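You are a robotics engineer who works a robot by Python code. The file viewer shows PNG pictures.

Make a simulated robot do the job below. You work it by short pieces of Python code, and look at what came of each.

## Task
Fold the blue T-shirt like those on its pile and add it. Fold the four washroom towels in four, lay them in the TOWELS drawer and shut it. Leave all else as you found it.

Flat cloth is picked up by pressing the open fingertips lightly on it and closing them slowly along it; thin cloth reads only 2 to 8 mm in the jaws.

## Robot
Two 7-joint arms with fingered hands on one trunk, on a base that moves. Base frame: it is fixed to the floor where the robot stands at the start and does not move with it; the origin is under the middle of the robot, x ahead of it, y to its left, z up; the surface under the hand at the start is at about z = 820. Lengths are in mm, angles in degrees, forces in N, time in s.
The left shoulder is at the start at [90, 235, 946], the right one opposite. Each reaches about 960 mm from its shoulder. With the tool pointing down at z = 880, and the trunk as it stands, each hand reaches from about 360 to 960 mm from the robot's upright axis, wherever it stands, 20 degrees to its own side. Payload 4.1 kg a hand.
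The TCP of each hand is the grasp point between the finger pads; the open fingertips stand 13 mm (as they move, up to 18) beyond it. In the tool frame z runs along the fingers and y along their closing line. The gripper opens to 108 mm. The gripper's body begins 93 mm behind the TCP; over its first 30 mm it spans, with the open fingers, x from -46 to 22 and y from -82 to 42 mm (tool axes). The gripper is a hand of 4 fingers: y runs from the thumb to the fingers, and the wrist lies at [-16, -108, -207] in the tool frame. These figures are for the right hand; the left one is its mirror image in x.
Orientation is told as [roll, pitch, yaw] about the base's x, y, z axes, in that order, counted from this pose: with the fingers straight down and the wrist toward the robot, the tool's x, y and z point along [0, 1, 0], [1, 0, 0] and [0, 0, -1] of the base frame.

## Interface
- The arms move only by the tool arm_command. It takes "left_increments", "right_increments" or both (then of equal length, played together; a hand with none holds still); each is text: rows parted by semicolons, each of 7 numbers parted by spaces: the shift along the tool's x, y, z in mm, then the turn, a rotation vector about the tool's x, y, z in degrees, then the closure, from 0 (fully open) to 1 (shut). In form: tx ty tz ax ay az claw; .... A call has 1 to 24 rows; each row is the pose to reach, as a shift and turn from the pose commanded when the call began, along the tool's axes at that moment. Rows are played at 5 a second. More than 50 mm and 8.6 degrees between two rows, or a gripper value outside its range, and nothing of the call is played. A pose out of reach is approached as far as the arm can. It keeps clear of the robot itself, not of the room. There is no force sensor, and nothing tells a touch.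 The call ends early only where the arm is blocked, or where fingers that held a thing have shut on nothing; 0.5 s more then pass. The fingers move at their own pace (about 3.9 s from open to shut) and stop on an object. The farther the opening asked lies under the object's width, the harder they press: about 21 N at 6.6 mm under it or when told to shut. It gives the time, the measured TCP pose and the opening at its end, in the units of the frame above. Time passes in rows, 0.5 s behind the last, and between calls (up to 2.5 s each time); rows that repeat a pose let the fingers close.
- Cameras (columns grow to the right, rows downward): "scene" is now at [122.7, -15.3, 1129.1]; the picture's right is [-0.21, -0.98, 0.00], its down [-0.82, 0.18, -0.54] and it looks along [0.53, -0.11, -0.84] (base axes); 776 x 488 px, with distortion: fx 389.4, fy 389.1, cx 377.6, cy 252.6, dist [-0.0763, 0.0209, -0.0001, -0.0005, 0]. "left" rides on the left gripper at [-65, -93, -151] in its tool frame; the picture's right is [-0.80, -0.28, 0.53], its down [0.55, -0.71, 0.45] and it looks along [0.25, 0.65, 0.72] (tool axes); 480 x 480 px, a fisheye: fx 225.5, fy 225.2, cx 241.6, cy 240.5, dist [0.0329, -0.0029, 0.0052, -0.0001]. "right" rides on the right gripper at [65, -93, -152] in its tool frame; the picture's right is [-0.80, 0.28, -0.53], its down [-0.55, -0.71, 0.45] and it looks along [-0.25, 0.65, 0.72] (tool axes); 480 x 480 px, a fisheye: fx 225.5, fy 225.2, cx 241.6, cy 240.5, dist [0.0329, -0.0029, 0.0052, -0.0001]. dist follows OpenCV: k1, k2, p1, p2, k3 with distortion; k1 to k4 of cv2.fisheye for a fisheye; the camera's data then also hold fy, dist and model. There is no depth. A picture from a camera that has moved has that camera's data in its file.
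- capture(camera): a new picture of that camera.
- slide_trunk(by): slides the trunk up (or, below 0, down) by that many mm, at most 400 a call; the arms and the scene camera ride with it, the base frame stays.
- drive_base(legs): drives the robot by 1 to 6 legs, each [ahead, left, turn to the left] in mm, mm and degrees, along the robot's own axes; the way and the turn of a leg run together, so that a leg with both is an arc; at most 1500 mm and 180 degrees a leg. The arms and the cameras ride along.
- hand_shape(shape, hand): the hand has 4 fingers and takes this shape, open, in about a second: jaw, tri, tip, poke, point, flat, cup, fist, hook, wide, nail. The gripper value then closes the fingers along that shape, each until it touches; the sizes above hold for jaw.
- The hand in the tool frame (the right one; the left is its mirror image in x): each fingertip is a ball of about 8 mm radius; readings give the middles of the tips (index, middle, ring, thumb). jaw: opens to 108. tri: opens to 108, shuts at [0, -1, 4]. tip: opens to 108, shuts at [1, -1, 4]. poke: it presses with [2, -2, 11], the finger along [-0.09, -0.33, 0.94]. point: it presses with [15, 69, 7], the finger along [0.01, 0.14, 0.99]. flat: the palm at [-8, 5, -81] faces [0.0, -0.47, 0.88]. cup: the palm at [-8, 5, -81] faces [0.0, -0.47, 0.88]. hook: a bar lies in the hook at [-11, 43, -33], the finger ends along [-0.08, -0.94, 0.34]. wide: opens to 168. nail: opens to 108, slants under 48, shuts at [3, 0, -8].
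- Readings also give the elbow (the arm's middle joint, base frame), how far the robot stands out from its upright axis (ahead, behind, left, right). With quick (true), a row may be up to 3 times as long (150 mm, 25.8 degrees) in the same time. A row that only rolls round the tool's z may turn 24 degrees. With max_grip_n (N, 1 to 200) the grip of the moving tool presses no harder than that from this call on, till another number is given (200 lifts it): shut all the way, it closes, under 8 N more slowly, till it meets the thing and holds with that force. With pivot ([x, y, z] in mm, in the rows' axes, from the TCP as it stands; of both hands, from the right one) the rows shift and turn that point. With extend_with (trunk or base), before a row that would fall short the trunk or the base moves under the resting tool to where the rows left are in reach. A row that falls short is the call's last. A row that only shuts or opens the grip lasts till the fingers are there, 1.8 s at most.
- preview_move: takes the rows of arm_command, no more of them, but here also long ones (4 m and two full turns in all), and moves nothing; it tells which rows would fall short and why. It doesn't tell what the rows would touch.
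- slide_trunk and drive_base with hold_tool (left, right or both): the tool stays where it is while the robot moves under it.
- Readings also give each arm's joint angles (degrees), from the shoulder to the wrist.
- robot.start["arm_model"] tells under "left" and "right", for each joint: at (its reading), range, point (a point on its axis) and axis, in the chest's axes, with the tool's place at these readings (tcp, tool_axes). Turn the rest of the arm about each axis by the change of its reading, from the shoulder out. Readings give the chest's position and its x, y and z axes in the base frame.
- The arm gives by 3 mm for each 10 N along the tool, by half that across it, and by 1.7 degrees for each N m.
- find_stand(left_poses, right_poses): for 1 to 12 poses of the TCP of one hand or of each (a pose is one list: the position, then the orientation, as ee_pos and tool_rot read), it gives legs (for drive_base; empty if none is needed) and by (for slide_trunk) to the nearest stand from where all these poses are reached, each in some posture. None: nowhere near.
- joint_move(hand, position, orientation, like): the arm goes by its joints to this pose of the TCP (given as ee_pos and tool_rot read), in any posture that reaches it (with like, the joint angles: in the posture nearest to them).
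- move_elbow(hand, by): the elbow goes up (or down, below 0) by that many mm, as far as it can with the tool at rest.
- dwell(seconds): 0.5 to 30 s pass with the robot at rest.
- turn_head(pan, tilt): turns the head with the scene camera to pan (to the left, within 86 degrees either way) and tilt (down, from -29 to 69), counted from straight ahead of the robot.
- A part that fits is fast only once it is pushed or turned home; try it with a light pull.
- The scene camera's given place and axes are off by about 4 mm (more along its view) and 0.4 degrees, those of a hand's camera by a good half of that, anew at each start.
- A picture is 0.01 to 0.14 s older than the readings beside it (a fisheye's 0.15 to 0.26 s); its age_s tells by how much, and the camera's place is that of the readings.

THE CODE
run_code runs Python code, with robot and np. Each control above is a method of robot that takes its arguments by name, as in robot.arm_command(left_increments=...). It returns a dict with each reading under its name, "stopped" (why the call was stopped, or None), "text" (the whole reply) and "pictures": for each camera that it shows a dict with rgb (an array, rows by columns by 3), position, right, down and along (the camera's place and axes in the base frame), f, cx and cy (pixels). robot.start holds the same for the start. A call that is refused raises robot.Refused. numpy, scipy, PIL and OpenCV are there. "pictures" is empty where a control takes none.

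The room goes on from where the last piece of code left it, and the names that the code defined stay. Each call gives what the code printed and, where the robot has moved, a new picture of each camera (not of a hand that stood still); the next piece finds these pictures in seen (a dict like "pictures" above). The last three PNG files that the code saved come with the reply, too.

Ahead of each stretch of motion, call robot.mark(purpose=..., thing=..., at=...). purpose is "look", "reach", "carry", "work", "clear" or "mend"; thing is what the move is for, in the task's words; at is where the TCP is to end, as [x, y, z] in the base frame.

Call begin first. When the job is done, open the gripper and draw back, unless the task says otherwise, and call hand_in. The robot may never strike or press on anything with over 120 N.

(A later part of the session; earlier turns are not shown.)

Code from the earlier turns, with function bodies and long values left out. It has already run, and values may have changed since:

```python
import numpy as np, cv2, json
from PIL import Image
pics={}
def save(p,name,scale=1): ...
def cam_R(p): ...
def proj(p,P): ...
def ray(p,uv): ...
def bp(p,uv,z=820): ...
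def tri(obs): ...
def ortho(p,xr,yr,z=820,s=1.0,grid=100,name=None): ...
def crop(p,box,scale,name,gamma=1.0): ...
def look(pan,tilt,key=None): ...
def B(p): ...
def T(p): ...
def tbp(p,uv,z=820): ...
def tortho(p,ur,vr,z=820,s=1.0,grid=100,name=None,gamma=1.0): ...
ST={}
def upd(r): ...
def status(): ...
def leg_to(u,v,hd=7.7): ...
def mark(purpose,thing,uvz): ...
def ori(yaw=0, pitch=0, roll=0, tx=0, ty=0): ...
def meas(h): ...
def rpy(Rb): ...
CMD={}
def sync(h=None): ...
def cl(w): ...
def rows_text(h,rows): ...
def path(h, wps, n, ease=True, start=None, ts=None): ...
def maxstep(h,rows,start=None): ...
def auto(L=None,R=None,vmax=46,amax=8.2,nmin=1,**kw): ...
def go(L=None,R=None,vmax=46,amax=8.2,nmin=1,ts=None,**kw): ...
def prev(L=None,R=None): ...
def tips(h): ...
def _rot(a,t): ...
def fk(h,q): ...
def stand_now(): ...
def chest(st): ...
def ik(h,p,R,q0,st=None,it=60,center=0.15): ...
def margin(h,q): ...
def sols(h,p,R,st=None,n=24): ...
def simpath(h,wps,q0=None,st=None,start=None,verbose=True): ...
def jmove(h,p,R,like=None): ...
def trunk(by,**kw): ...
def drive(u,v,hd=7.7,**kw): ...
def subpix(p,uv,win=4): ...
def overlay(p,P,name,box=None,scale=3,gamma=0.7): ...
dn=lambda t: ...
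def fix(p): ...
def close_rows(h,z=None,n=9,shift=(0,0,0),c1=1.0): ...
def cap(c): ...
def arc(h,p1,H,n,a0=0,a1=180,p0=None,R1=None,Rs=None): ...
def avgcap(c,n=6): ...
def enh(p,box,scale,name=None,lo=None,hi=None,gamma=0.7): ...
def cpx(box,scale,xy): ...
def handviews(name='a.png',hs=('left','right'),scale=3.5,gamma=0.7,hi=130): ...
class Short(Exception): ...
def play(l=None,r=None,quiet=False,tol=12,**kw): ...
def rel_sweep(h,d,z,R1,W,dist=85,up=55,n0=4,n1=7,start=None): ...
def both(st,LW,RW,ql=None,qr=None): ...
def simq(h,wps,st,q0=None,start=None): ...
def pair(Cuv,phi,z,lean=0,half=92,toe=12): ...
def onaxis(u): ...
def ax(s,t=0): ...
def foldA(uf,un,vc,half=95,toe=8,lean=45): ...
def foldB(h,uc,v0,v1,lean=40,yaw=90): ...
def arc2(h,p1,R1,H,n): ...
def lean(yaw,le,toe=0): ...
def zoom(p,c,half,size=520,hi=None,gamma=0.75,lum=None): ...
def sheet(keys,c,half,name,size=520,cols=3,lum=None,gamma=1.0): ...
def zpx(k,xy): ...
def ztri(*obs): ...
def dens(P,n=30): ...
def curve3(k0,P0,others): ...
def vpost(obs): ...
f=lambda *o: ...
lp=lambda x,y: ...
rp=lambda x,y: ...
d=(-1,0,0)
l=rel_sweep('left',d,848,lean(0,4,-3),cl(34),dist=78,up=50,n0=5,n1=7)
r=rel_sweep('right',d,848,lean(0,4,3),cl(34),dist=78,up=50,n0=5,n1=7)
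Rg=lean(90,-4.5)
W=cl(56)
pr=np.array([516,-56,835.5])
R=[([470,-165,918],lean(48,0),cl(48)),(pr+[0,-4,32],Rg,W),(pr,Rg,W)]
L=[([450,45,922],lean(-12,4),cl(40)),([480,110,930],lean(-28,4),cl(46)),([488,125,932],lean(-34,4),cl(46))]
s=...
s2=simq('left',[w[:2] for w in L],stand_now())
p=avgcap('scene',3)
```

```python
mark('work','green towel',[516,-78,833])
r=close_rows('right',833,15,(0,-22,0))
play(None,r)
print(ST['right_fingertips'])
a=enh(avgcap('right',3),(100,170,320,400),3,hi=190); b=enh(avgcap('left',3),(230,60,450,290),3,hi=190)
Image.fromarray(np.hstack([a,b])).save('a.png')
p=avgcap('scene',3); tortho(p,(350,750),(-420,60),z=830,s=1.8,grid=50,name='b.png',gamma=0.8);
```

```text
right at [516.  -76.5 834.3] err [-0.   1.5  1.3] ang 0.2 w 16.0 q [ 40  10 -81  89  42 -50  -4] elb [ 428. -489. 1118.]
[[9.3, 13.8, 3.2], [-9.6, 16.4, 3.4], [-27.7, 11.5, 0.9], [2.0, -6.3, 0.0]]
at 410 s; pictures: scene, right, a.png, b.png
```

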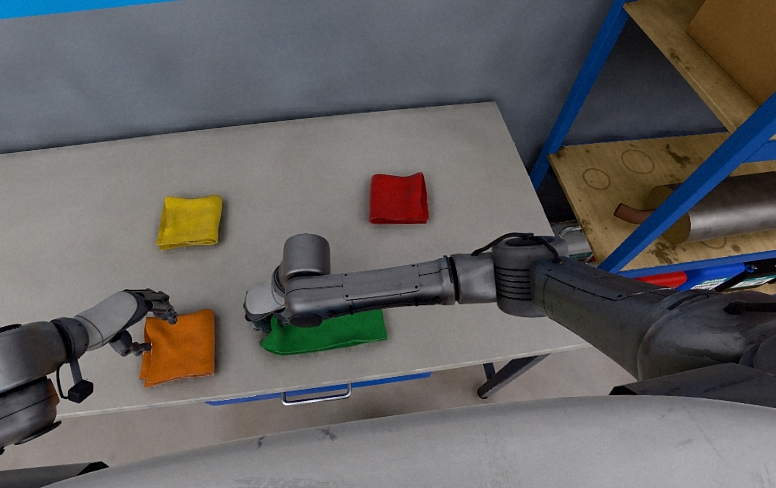

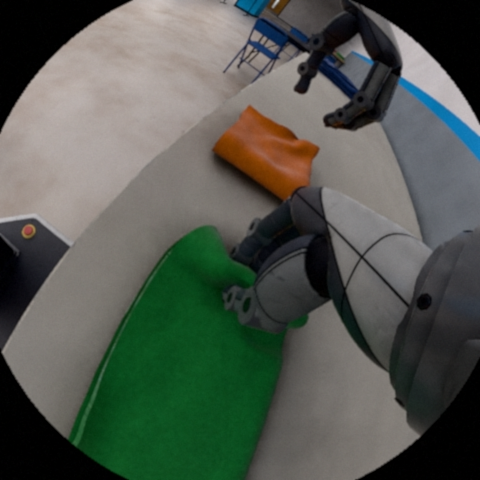

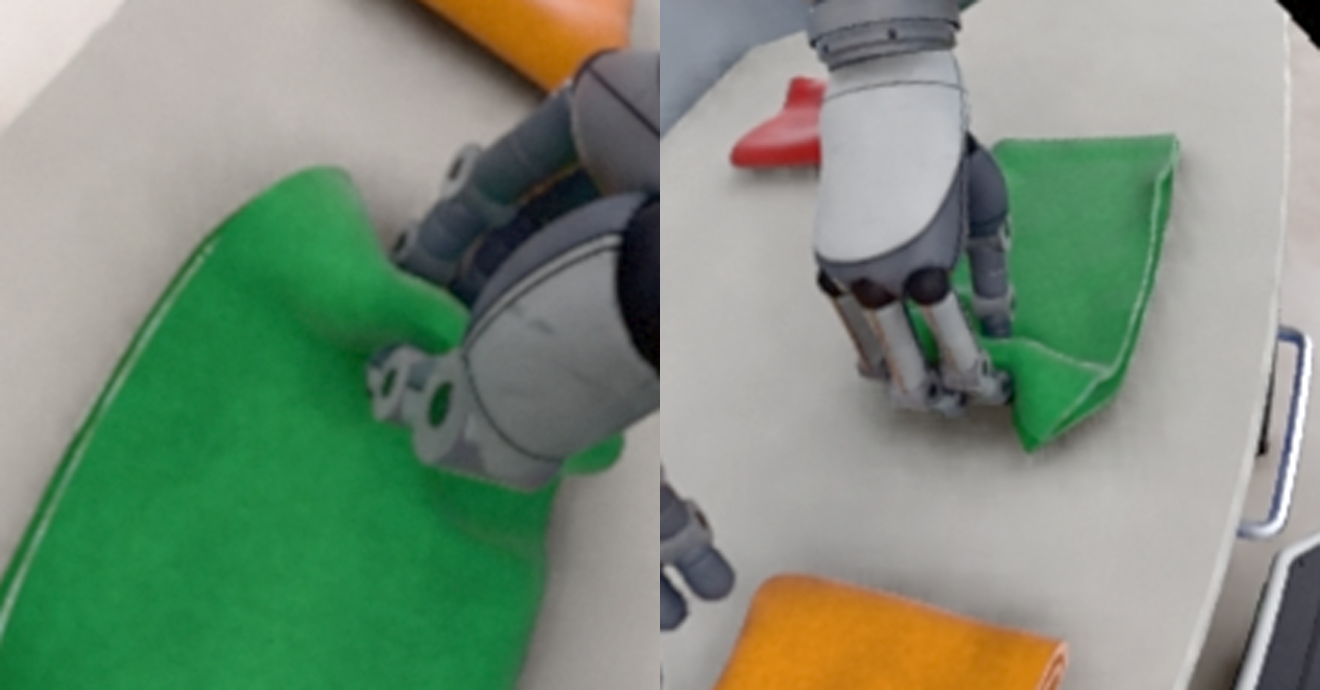

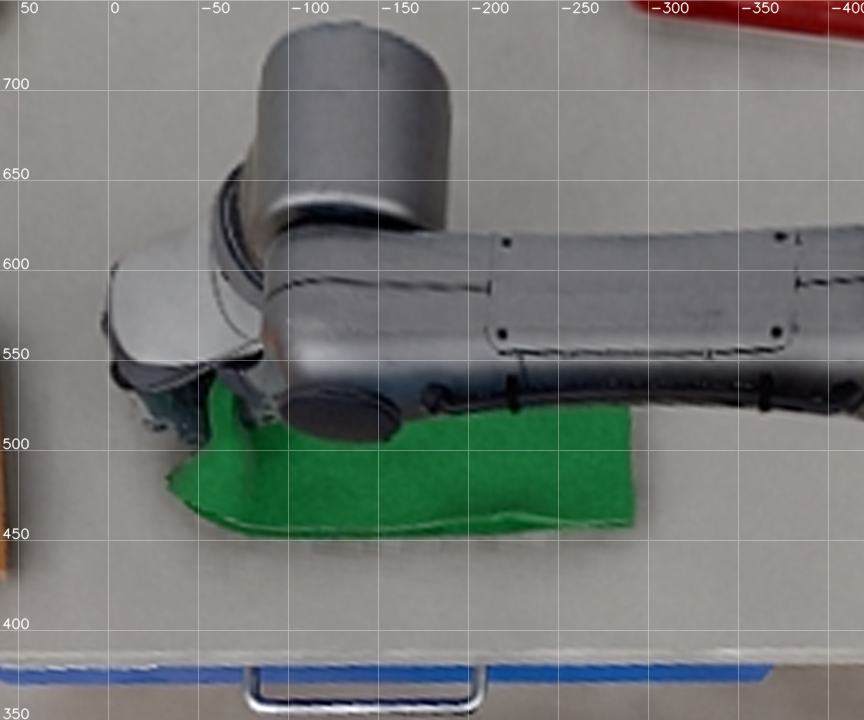

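```python
r=arc2('right',[515,-234,865],lean(90,37),57,12)
mark('work','green towel',[515,-234,865])
play(None,r)
a=enh(avgcap('right',3),(80,190,320,420),3,hi=190,name='a.png')
p=avgcap('scene',3); tortho(p,(350,750),(-420,60),z=835,s=1.8,grid=50,name='b.png',gamma=0.8);
```

```text
right at [ 515.  -232.3  865.3] err [0.  1.7 0.3] ang 0.3 w 13.2 q [ 23  37 -59  97 119 -32 -88] elb [ 338. -681. 1124.]
at 414 s; pictures: scene, right, a.png, b.png
```

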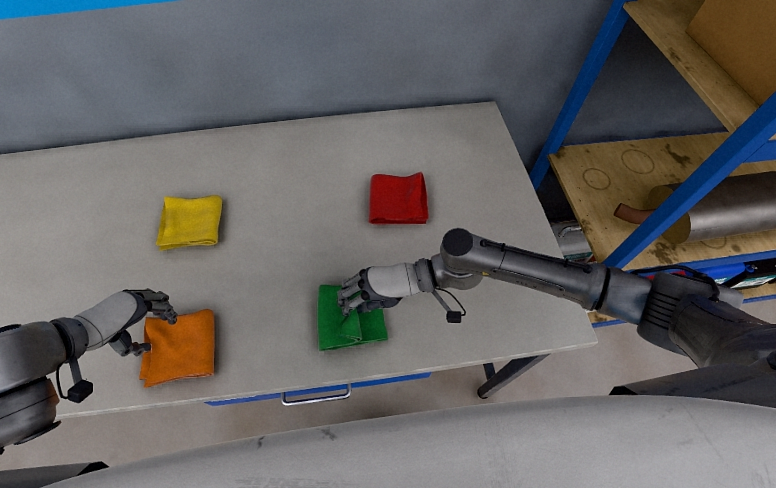

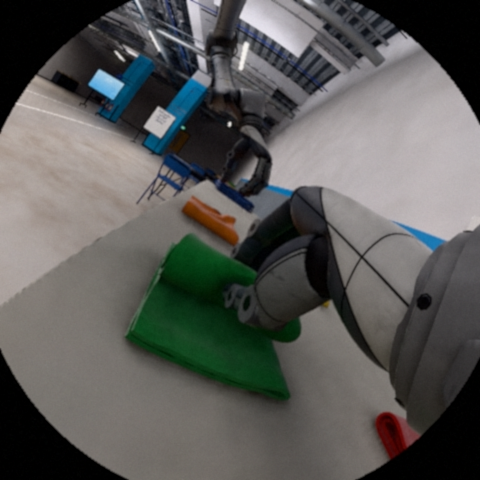

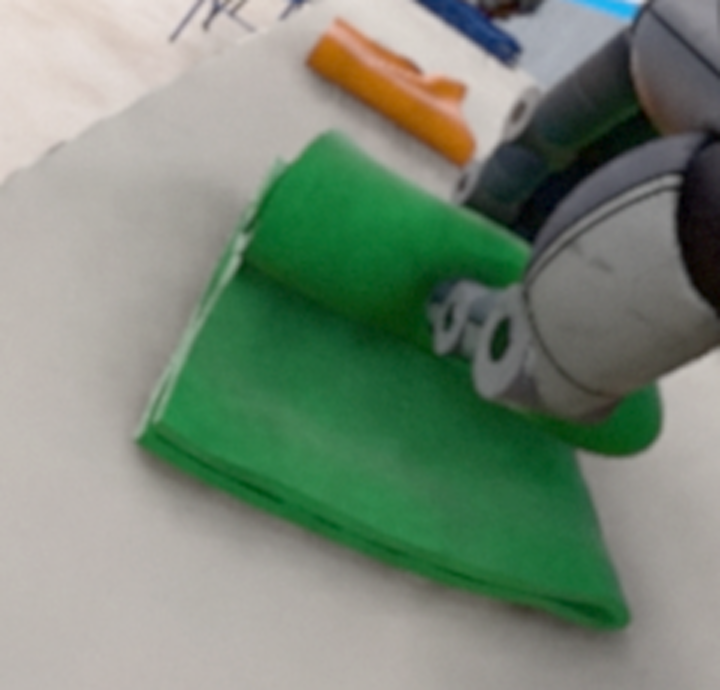

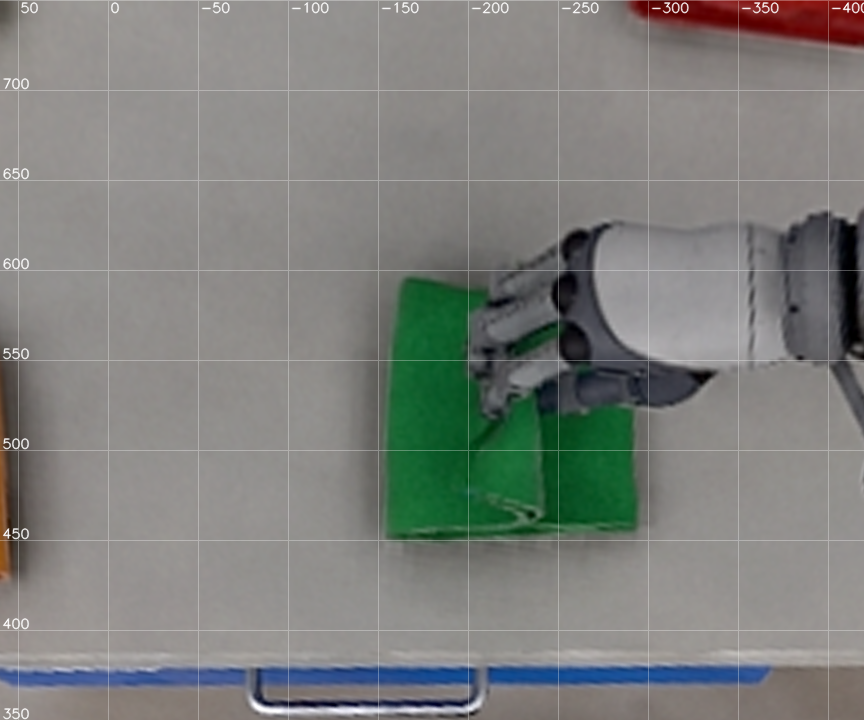

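```python
mark('work','green towel',[515,-335,911])
s0=(CMD['right'][0]+[0,-6,-1],CMD['right'][1],CMD['right'][2])
r=[s0]+rel_sweep('right',(0,-1,0),859,lean(90,4),cl(38),dist=80,up=52,n0=6,n1=7,start=s0)
play(None,r)
p=avgcap('scene',6); pics['y9']=p; tortho(p,(330,950),(-520,290),z=835,s=1.5,grid=50,name='b.png',gamma=0.8)
pics['yr9']=avgcap('right',4); enh(pics['yr9'],(60,150,300,400),3,hi=190,name='a.png');
```

```text
right at [ 515.1 -334.1  911. ] err [0.1 0.9 0. ] ang 0.1 w 38.4 q [ 39  54 -81 121  58 -34 -16] elb [ 393. -747. 1235.]
at 417 s; pictures: scene, right, b.png, a.png
```

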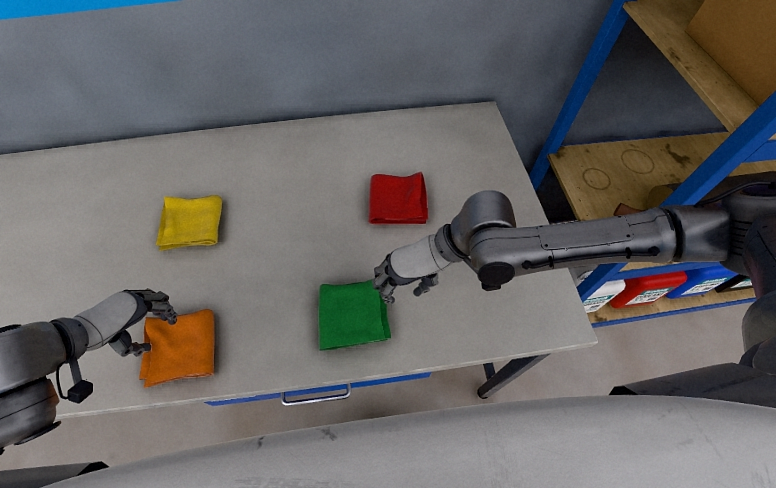

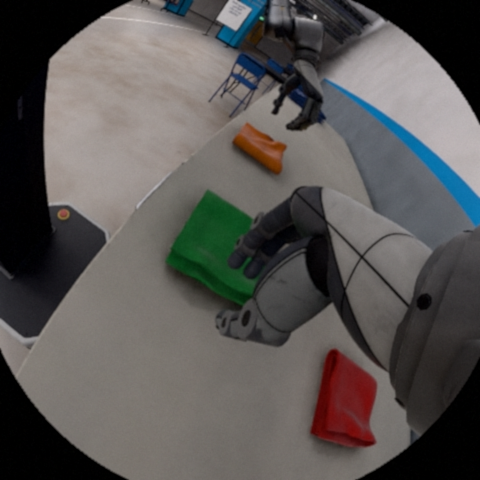

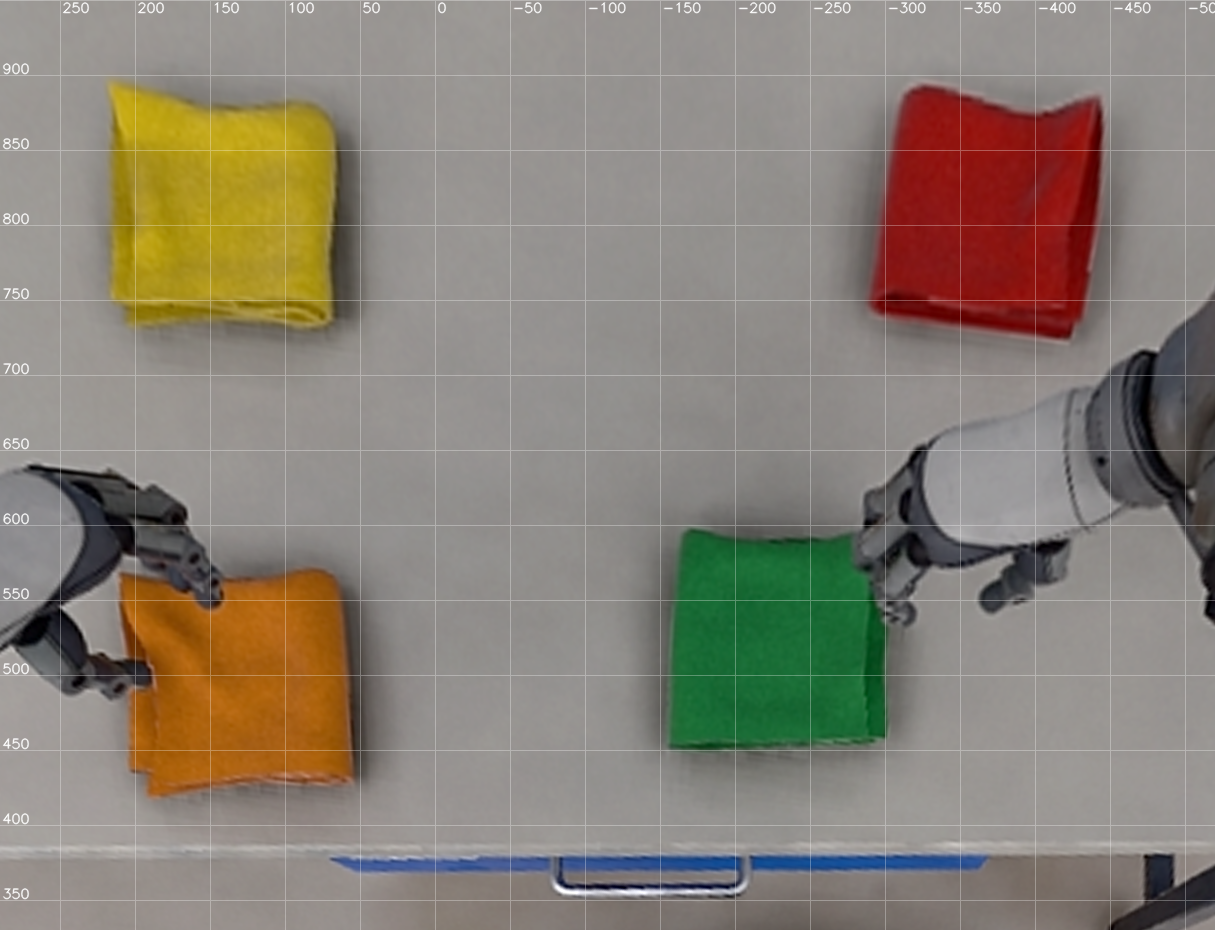

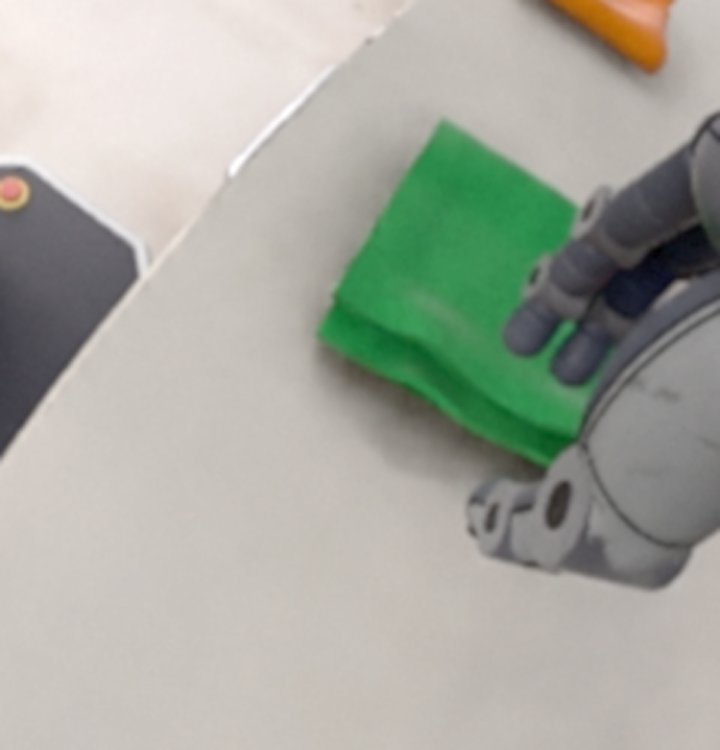

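```python
sheet(['s0','wr0','yl5','yr5','yl7','yr7'],(385,-130,730),110,'a.png',size=520,cols=3,gamma=0.8)
sheet(['s0','wr0','wl0','y9'],(400,-130,690),300,'b.png',size=760,cols=2,gamma=0.8)
```

```text
at 417 s; pictures: a.png, b.png
```

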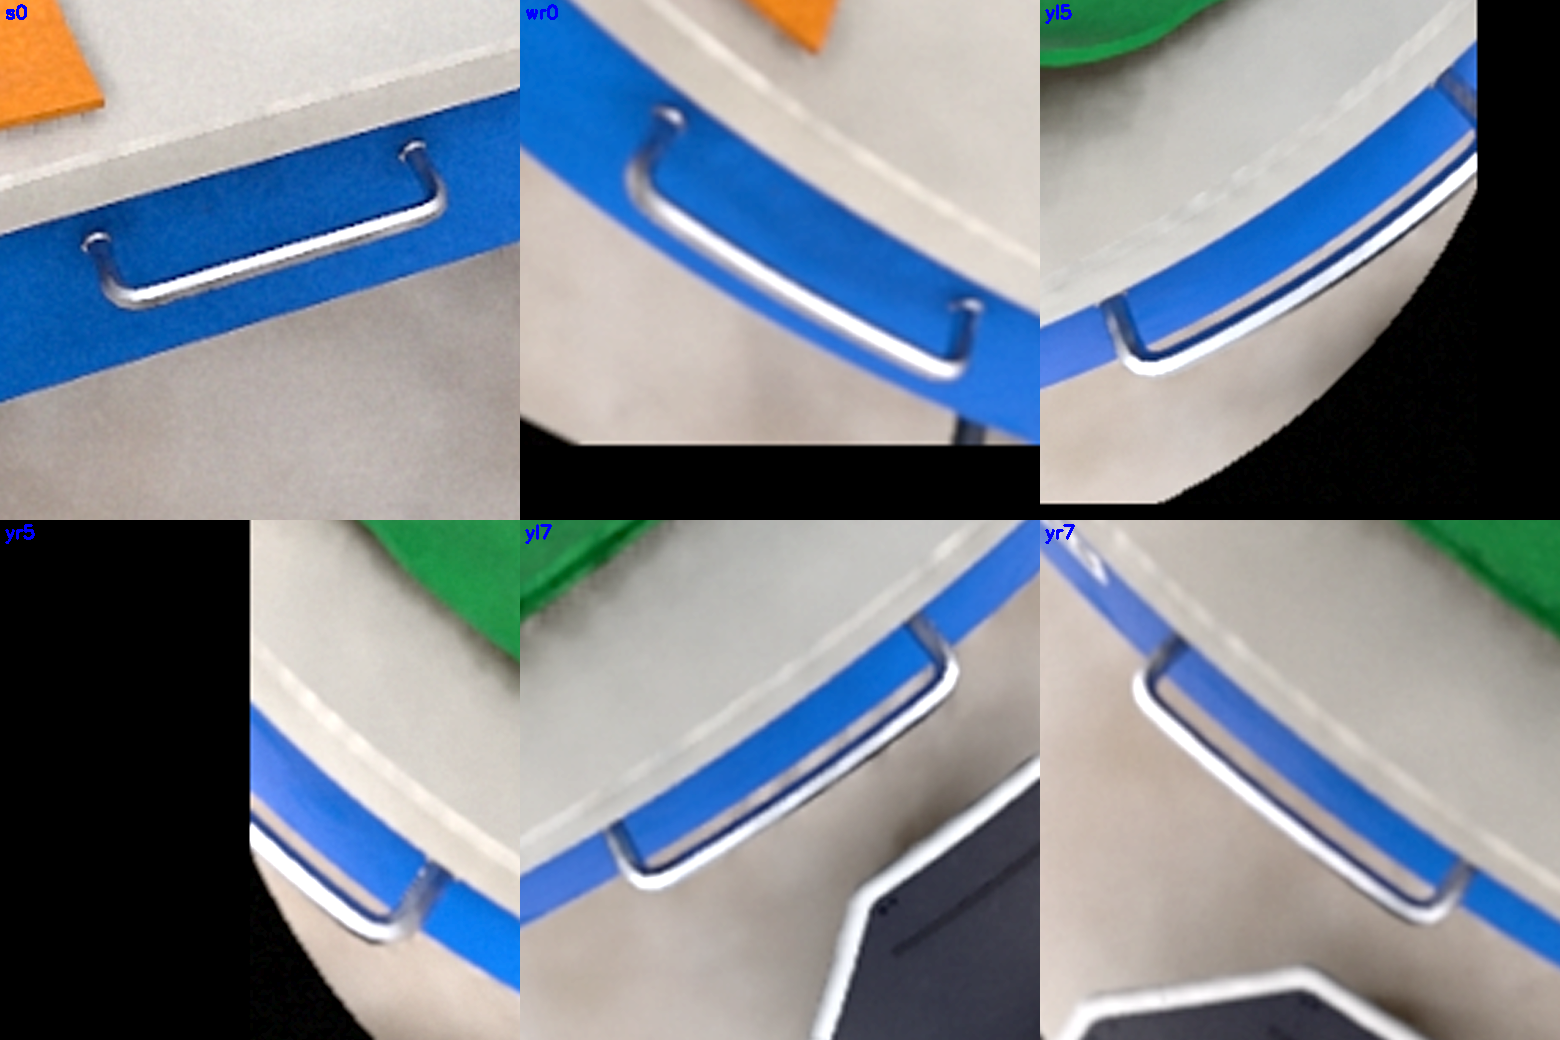

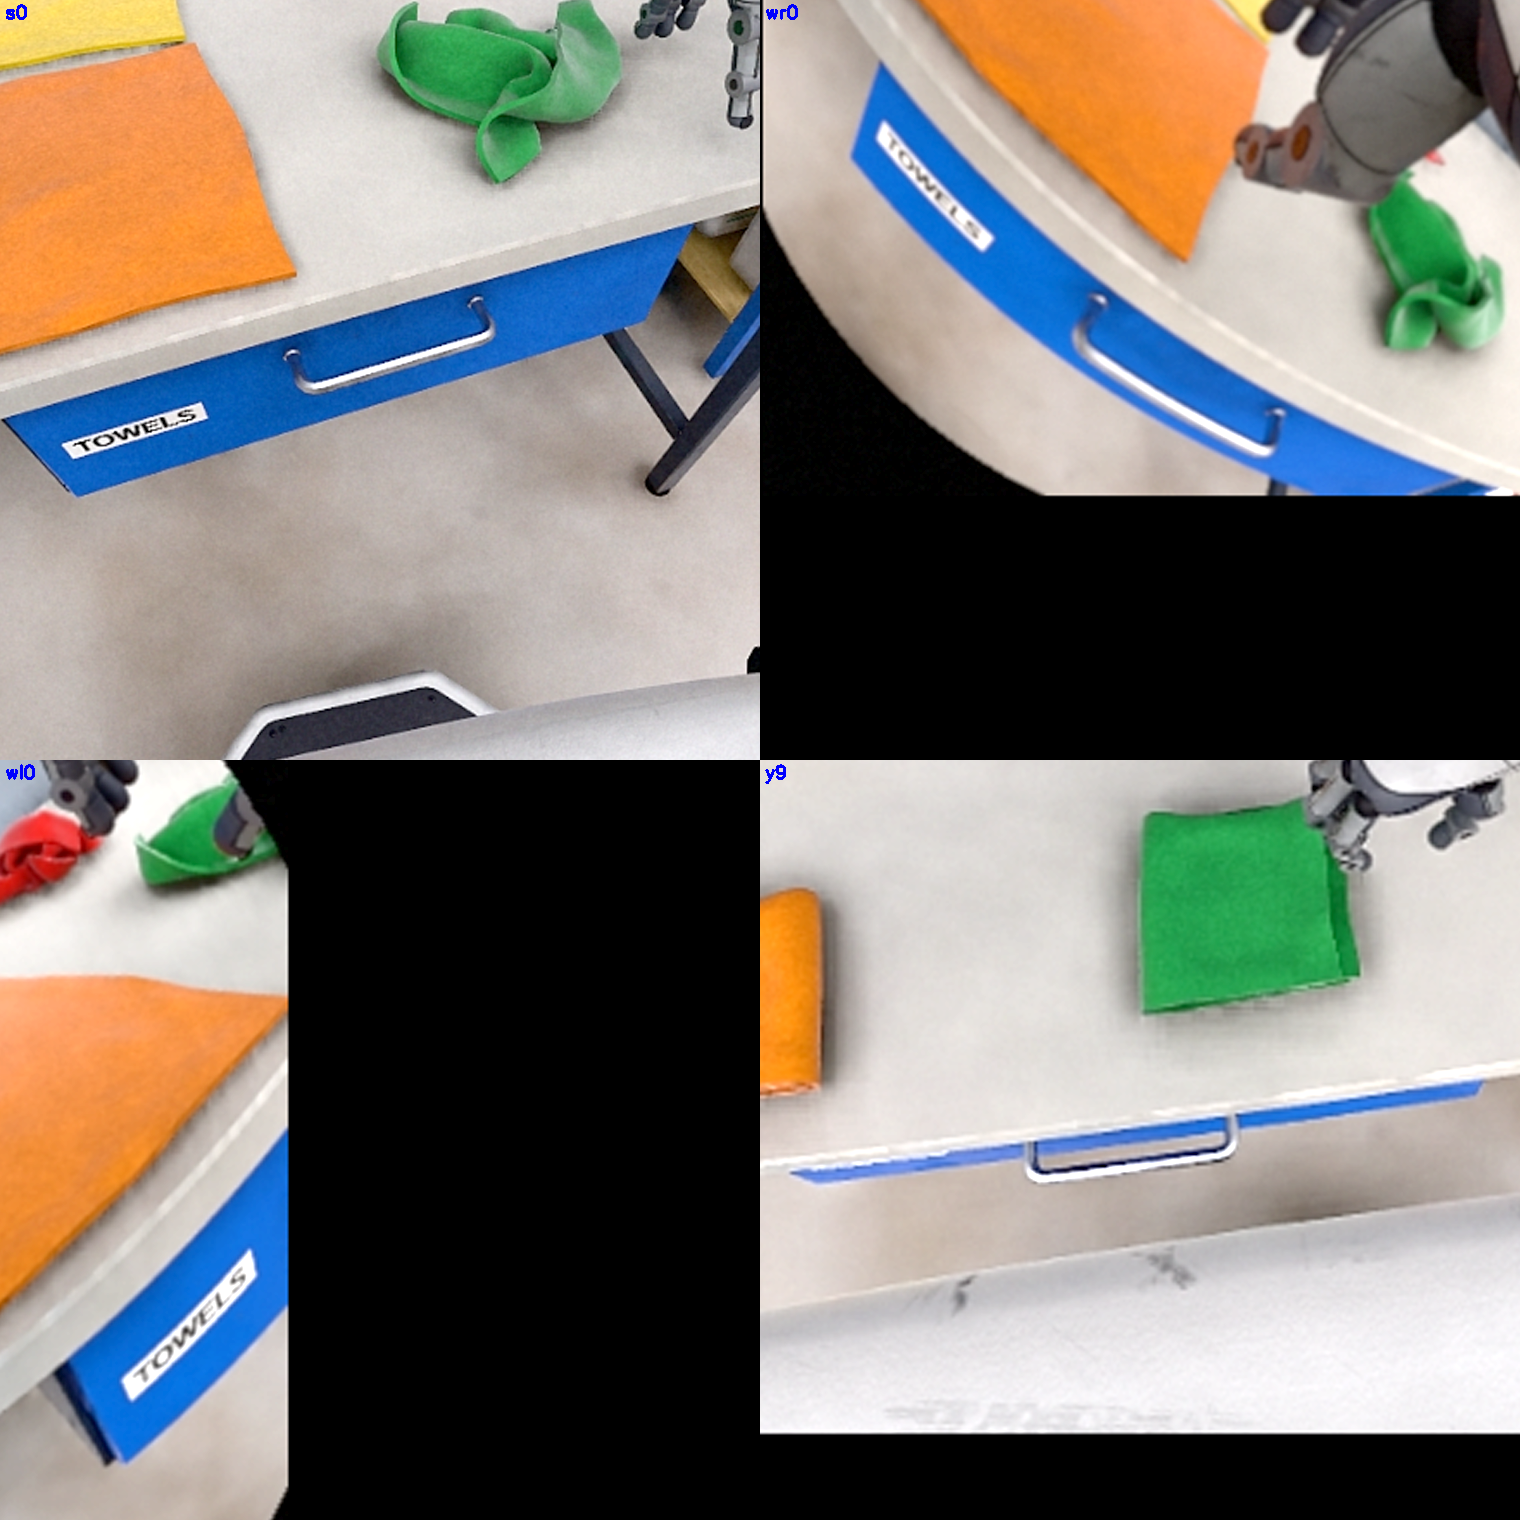

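```python
print('BL',ztri(('s0',(78,496)),('wr0',(851,157)),('wl0',(123,1463)),('y9',(818,1184))))
print('BR',ztri(('s0',(645,321)),('y9',(1477,1096))))
print('cornerL',ztri(('s0',(308,384)),('wr0',(1084,343)),('y9',(1036,1175))),'cornerR',ztri(('s0',(489,334)),('wr0',(1268,449)),('y9',(1230,1149))))
sheet(['s0','wr0','yl5','yr5','yl7','yr7'],(385,-130,730),110,'a.png',size=520,cols=3,gamma=0.8)
print('mountL',ztri(('s0',(95,243)),('wr0',(668,120))),'mountR',ztri(('s0',(413,152)),('wr0',(967,308))))
print('cornerL',ztri(('yl5',(1137,361)),('yl7',(640,877)),('yr7',(1146,690))),ztri(('s0',(118,294)),('wr0',(641,190)),('yl7',(640,877)),('yr7',(1146,690))))
print('cornerR',ztri(('yr5',(390,927)),('yl7',(947,673)),('yr7',(1437,908))),ztri(('s0',(436,204)),('wr0',(956,368)),('yl7',(947,673)),('yr7',(1437,908))))
import os; os.remove('a.png')
```

```text
BL (array([403., 123., 649.]), array([1.6, 3.5, 1.7, 2.3]))
BR (array([ 405., -391.,  651.]), array([1.3, 1.3]))
cornerL (array([371., -68., 753.]), array([2.5, 4.2, 2.6])) cornerR (array([ 371., -201.,  752.]), array([1.4, 2.9, 3. ]))
mountL (array([395., -63., 755.]), array([2.8, 2.8])) mountR (array([ 399., -205.,  750.]), array([2.9, 2.9]))
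cornerL (array([372., -68., 755.]), array([2.2, 3.2, 5.3])) (array([371., -67., 750.]), array([2.9, 4.7, 5.2, 3.4]))
cornerR (array([ 371., -201.,  759.]), array([2.3, 2.8, 0.6])) (array([ 372., -203.,  750.]), array([1.1, 3.3, 3. , 1.4]))
at 417 s; pictures: none, as the robot has not moved
```

```python
def onu(k,uv,u):
    p=pics[k]; o=T(p['position']); d=T(ray(p,uv)[0]); return (o+d*(u-o[0])/d[0]).round(0)
print('top edge',onu('s0',zpx('s0',(260,112)),384),'lower edge',onu('s0',zpx('s0',(260,160)),384), onu('wr0',zpx('wr0',(900,195)),384),onu('wr0',zpx('wr0',(870,228)),384))
HB=np.array([369,-134,753.])
def pullW(le=78,yaw=0,dist=245,v=-134):
    R=lean(yaw,le); p=np.array([369,v,753.])+9*R[:,2]
    return [(p+[-130,-60,20],lean(yaw+15,le-25)),(p+[-45,0,0],R),(p,R),(p+[-dist,0,0],R),(p+[-dist-35,0,0],R)]
for cz in (1130,1200,1270):
  for ub in (-330,-270,-210):
    print(cz,ub,[ (vb,simq('right',pullW(v=-140),(ub,vb,0,cz))) for vb in (-134,-60,20)])
def loadW(h,pick,place,yaw):
    R=lean(yaw,-6); pk=np.array(pick,float); pc=np.array(place,float)
    return [(pk+[0,0,50],R),(pk,R),(pk+[-20,0,150],R),([pc[0],pc[1],900],R),(pc,R),(pc+[0,0,170],R)]
for cz in (1150,1200,1250,1300):
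  for ub in (0,45):
    st=(ub,-134,0,cz)
    print(cz,ub,'L',simq('left',loadW('left',(490,95,840),(285,-75,680),-88)+loadW('left',(800,100,840),(285,-75,705),-88),st),'R',simq('right',loadW('right',(515,-190,840),(285,-195,680),88)+loadW('right',(805,-335,840),(285,-195,705),84),st))
```

```text
top edge [ 384. -129.  823.] lower edge [ 384. -129.  796.] [ 384. -124.  809.] [ 384. -132.  784.]
1130 -330 [(-134, (0, 0)), (-60, (0, 2)), (20, (0, 10))]
1130 -270 [(-134, (0, 0)), (-60, (0, 2)), (20, (0, 10))]
1130 -210 [(-134, (0, 1)), (-60, (0, 2)), (20, (0, 10))]
1200 -330 [(-134, (0, 2)), (-60, (0, 7)), (20, (0, 16))]
1200 -270 [(-134, (0, 3)), (-60, (0, 7)), (20, (0, 16))]
1200 -210 [(-134, (0, 3)), (-60, (0, 8)), (20, (0, 16))]
1270 -330 [(-134, (16, -8)), (-60, (0, -8)), (20, (0, 10))]
1270 -270 [(-134, (0, 5)), (-60, (0, 12)), (20, (0, 20))]
1270 -210 [(-134, (0, 6)), (-60, (0, 12)), (20, (0, 21))]
1150 0 L (102, -23) R (359, -23)
1150 45 L (99, 0) R (102, 0)
1200 0 L (338, -23) R (65, -14)
1200 45 L (90, 0) R (94, 0)
1250 0 L (35, -23) R (31, -23)
1250 45 L (67, 0) R (66, 0)
1300 0 L (39, -6) R (297, -23)
1300 45 L (9, -11) R (6, -16)
at 417 s; pictures: none, as the robot has not moved
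```

```python
def pickW(p,yaw,t=-24):
    p=np.array(p,float); R=lean(yaw,t); return [(p+[-100,0,110],R),(p+[0,0,40],R),(p,R),(p+[-30,0,150],R),(p+[-200,0,190],lean(yaw,-15))]
def placeW(h,yaw,t=-15):
    s=1 if h=='left' else -1; R=lean(yaw,t); c=-134
    return [([450,c+s*200,1000],R),([280,c+s*200,960],R),([280,c+s*200,790],R),([280,c+s*95,685],R),([280,c+s*95,880],R)]
for cz in (1100,1170,1240):
  for ub in (20,50):
    st=(ub,-134,0,cz); print('far',cz,ub,simq('left',pickW((802,90,842),-90),st),simq('right',pickW((812,-322,842),83),st))
for cz in (1170,1240,1310,1380):
  for ub in (-220,-150,-80):
    st=(ub,-134,0,cz); print('near',cz,ub,'pick',simq('left',pickW((492,82,842),-86)[:4],st),simq('right',pickW((520,-178,842),88)[:4],st),'place',simq('left',placeW('left',-90),st),simq('right',placeW('right',90),st))
```

```text
far 1100 20 (0, 23) (0, 16)
far 1100 50 (0, 27) (0, 27)
far 1170 20 (0, 17) (0, 7)
far 1170 50 (0, 27) (0, 27)
far 1240 20 (1, -4) (134, -23)
far 1240 50 (0, 25) (0, 22)
near 1170 -220 pick (0, 35) (0, 30) place (0, 14) (0, 14)
near 1170 -150 pick (0, 33) (0, 36) place (0, 1) (0, 1)
near 1170 -80 pick (0, 19) (0, 31) place (68, 0) (31, 0)
near 1240 -220 pick (0, 41) (0, 21) place (0, 15) (0, 15)
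near 1240 -150 pick (0, 36) (0, 39) place (0, 2) (0, 3)
near 1240 -80 pick (0, 21) (0, 34) place (29, 0) (29, 0)
near 1310 -220 pick (0, 36) (61, -23) place (0, 19) (0, 19)
near 1310 -150 pick (0, 40) (0, 42) place (0, 6) (0, 6)
near 1310 -80 pick (0, 25) (0, 38) place (0, 0) (11, 0)
near 1380 -220 pick (0, 20) (35, -23) place (0, 24) (0, 24)
near 1380 -150 pick (0, 44) (0, 29) place (0, 13) (0, 13)
near 1380 -80 pick (0, 29) (0, 42) place (0, 3) (0, 3)
at 417 s; pictures: none, as the robot has not moved
```

```python
for st,yaw in (((-250,-134,0,1210),0),((-250,-134,0,1210),20),((-250,-100,0,1210),12)):
    print(st,yaw); both(st,None,pullW(76,yaw,235,-140))
```

```text
(-250, -134, 0, 1210) 0
   right [ 248. -200.  771.] [-24  -7 -26 107 -19   0   5] err 0 marg 16 elb [-302. -305.  852.]
   right [ 333. -140.  751.] [ -6 -18 -22  72  14  46 -35] err 0 marg 3 elb [-184. -245.  849.]
   right [ 378. -140.  751.] [  3 -11 -29  69  34  48 -45] err 0 marg 9 elb [-131. -284.  840.]
   right [ 143. -140.  751.] [-21   5 -56  94  43  61 -61] err 0 marg 15 elb [-299. -377.  844.]
   right [ 108. -140.  751.] [-22   8 -61  96  44  65 -64] err 0 marg 30 elb [-311. -395.  849.]
(-250, -134, 0, 1210) 20
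   right [ 247. -197.  771.] [-13  18 -35 111  10  -3  -2] err 0 marg 23 elb [-242. -474.  844.]
   right [ 332. -137.  751.] [ -2  -2 -33  76  16  39 -20] err 0 marg 21 elb [-166. -346.  828.]
   right [ 377. -137.  751.] [  5   0 -34  71  25  40 -23] err 0 marg 22 elb [-117. -354.  832.]
   right [ 142. -137.  751.] [-22  10 -50  96  26  46 -36] err 0 marg 24 elb [-308. -413.  849.]
   right [ 107. -137.  751.] [-24  13 -54  98  28  49 -40] err 0 marg 35 elb [-324. -430.  857.]
(-250, -100, 0, 1210) 12
   right [ 248. -198.  771.] [-18  13 -30 112   2  -3   1] err 0 marg 22 elb [-274. -407.  843.]
   right [ 333. -138.  751.] [ -6  -6 -26  77  12  40 -21] err 0 marg 17 elb [-186. -284.  831.]
   right [ 378. -138.  751.] [  2  -4 -28  73  23  40 -27] err 0 marg 18 elb [-137. -301.  831.]
   right [ 143. -138.  751.] [-25   9 -47  97  27  49 -40] err 0 marg 21 elb [-327. -368.  855.]
   right [ 108. -138.  751.] [-27  12 -52  99  30  53 -44] err 0 marg 34 elb [-341. -389.  863.]
at 417 s; pictures: none, as the robot has not moved
```

```python
mark('reach','TOWELS drawer handle',[169,-228,712])
r=drive(-250,-134); print(r['stopped'])
r=trunk(-200); print(r['stopped']); status()
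p=avgcap('scene',6); pics['z0']=p; pics['zl0']=avgcap('left',4); pics['zr0']=avgcap('right',4)
sheet(['z0'],(385,-134,740),130,'a.png',size=900,cols=1,gamma=0.8)
```

```text
None
None
left uvz [144.7 232.3 732.3] rot [-0.1, -4.1, -26.4] w 45.6 q [ -8.  79. -48. 122.   8. -17.  47.] elb [-186.  475. 1114.]
right uvz [ 170.9 -228.7  712.3] rot [0.1, -4.0, 97.6] w 38.4 q [ 39.  54. -81. 121.  58. -34. -16.] elb [  50. -641. 1037.]
base uv [-244. -136.] hd 7.8 chest z 1209.6 t 422.9 stopped None
at 423 s; pictures: scene, right, left, a.png
```

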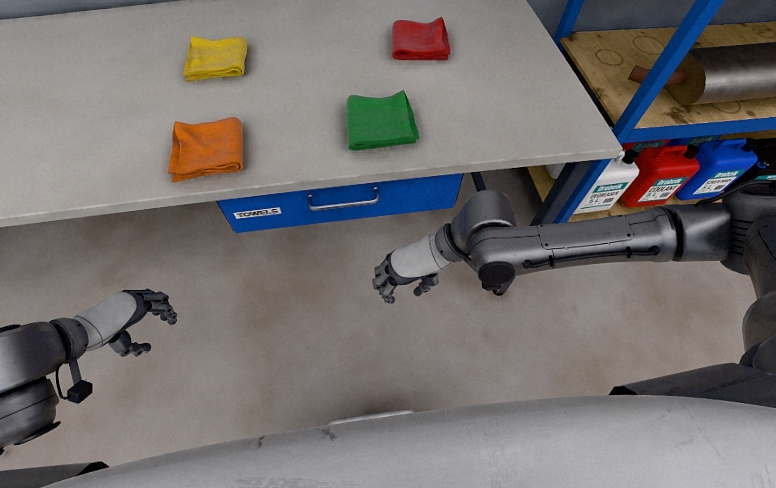

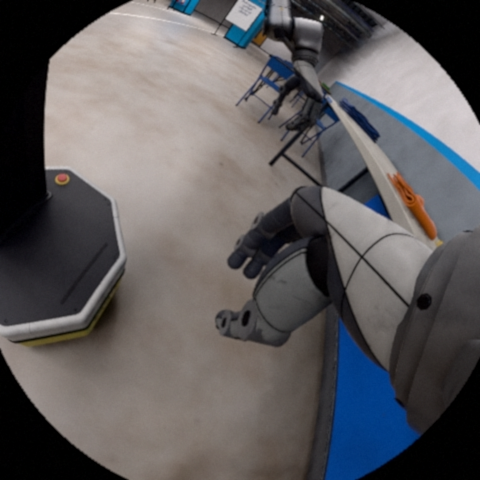

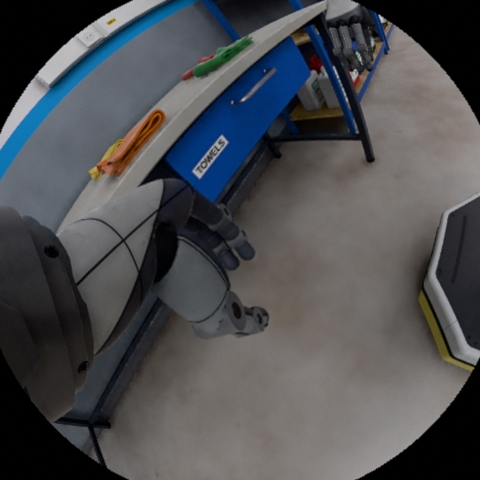

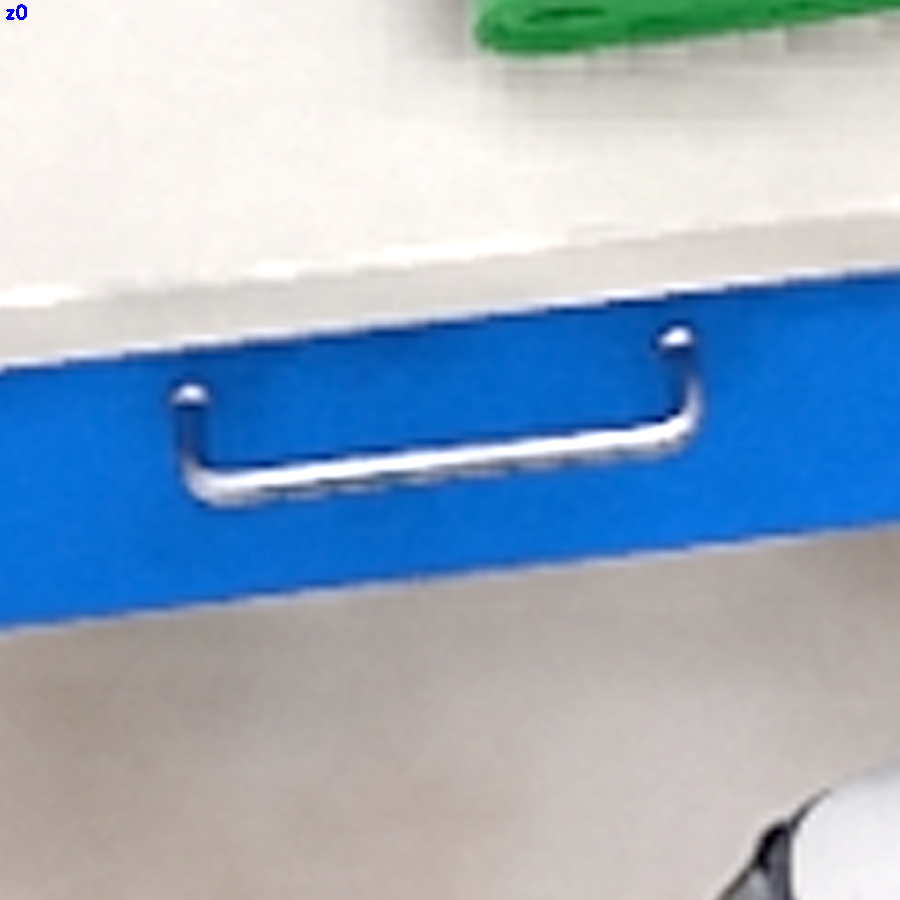

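```python
RH=lean(15,77); ph=np.array([369,-128,753.])+7*RH[:,2]; print(ph)
R=[([235,-200,745],lean(50,38),cl(32)),(ph+[-48,0,0],RH,cl(28))]
L=[([240,215,895],lean(-55,-5),cl(46)),([470,110,950],lean(-88,-20),cl(46))]
simpath('right',[w[:2] for w in R]+[(ph,RH),(ph+[-235,0,0],RH),(ph+[-275,0,0],RH),([150,-260,900],lean(45,35)),([480,-322,950],lean(83,-20))],st=stand_now()); simpath('left',[w[:2] for w in L],st=stand_now())
l,r=auto(L,R,vmax=42); print(len(l))
rr=prev([w[:2] for w in l]+[l[-1][:2]]*3,[w[:2] for w in r]+[(ph,RH),(ph+[-120,0,0],RH),(ph+[-275,0,0],RH)])
```

```text
[ 375.58818447 -126.23470129  751.42534262]
   right [ 235 -200  745] [ -1  35 -46 115  22 -13   1] err 0 marg 23 elb [-159. -576.  883.]
   right [ 328. -126.  751.] [ -4  -5 -34  77  21  42 -29] err 0 marg 18 elb [-170. -328.  829.]
   right [ 376. -126.  751.] [  5  -2 -36  71  31  43 -33] err 0 marg 20 elb [-116. -341.  832.]
   right [ 141. -126.  751.] [-21  10 -55  96  33  52 -47] err 0 marg 23 elb [-295. -409.  846.]
   right [ 101. -126.  751.] [-23  13 -60  97  34  56 -50] err 0 marg 34 elb [-312. -427.  854.]
   right [ 150 -260  900] [ -7  56 -46 144 -11 -27  43] err 0 marg 0 elb [-192. -683.  979.]
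   right [ 480 -322  950] [ 84  45 -82  76 106 -68 -39] err 0 marg 2 elb [ 200. -525. 1242.]
   left [240 215 895] [ 58  94 -83 130  83 -31  -6] err 0 marg 13 elb [ -53.  466. 1270.]
   left [470 110 950] [ 77  50 -71  77 102 -75 -48] err 0 marg 20 elb [ 178.  292. 1215.]
15
every row is in reach
left fingertips at the last pose, as now bent (base frame): [[448.0, 144.0, 936.0], [466.0, 147.0, 936.0], [484.0, 148.0, 938.0], [449.0, 202.0, 957.0]]
right fingertips at the last pose, as now bent (base frame): [[123.0, -100.0, 776.0], [130.0, -117.0, 776.0], [133.0, -134.0, 777.0], [114.0, -115.0, 723.0]]
at 423 s; pictures: scene
```

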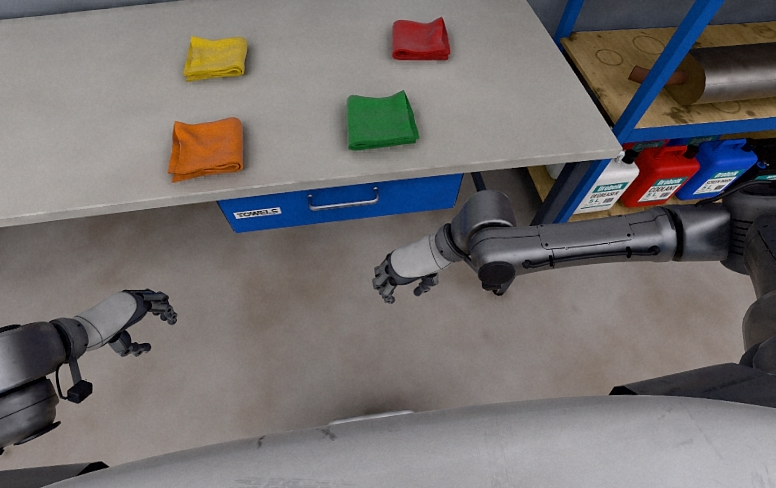

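```python
mark('reach','TOWELS drawer handle',ph+[-48,0,0])
play(l,r)
pics['zr1']=avgcap('right',5); pics['z1']=avgcap('scene',4); pics['zl1']=avgcap('left',4)
sheet(['zr1','z1','zl1','z0'],(375,-134,750),110,'a.png',size=700,cols=2,gamma=0.8)
print(tips('right'))
```

```text
left at [470.2 109.6 949.1] err [ 0.2 -0.4 -0.9] ang 0.3 w 45.6 q [ 78  50 -74  78 103 -74 -47] elb [ 177.  293. 1224.]
right at [ 327.2 -126.2  750.1] err [-0.3  0.1 -1.3] ang 0.2 w 28.8 q [ -4  -4 -35  77  22  42 -29] elb [-173. -331.  828.]
[[ 333.2 -114.7  769.3]
 [ 338.8 -133.5  771.4]
 [ 338.5 -150.9  772.6]
 [ 325.6 -127.4  727.4]]
at 426 s; pictures: scene, right, left, a.png
```

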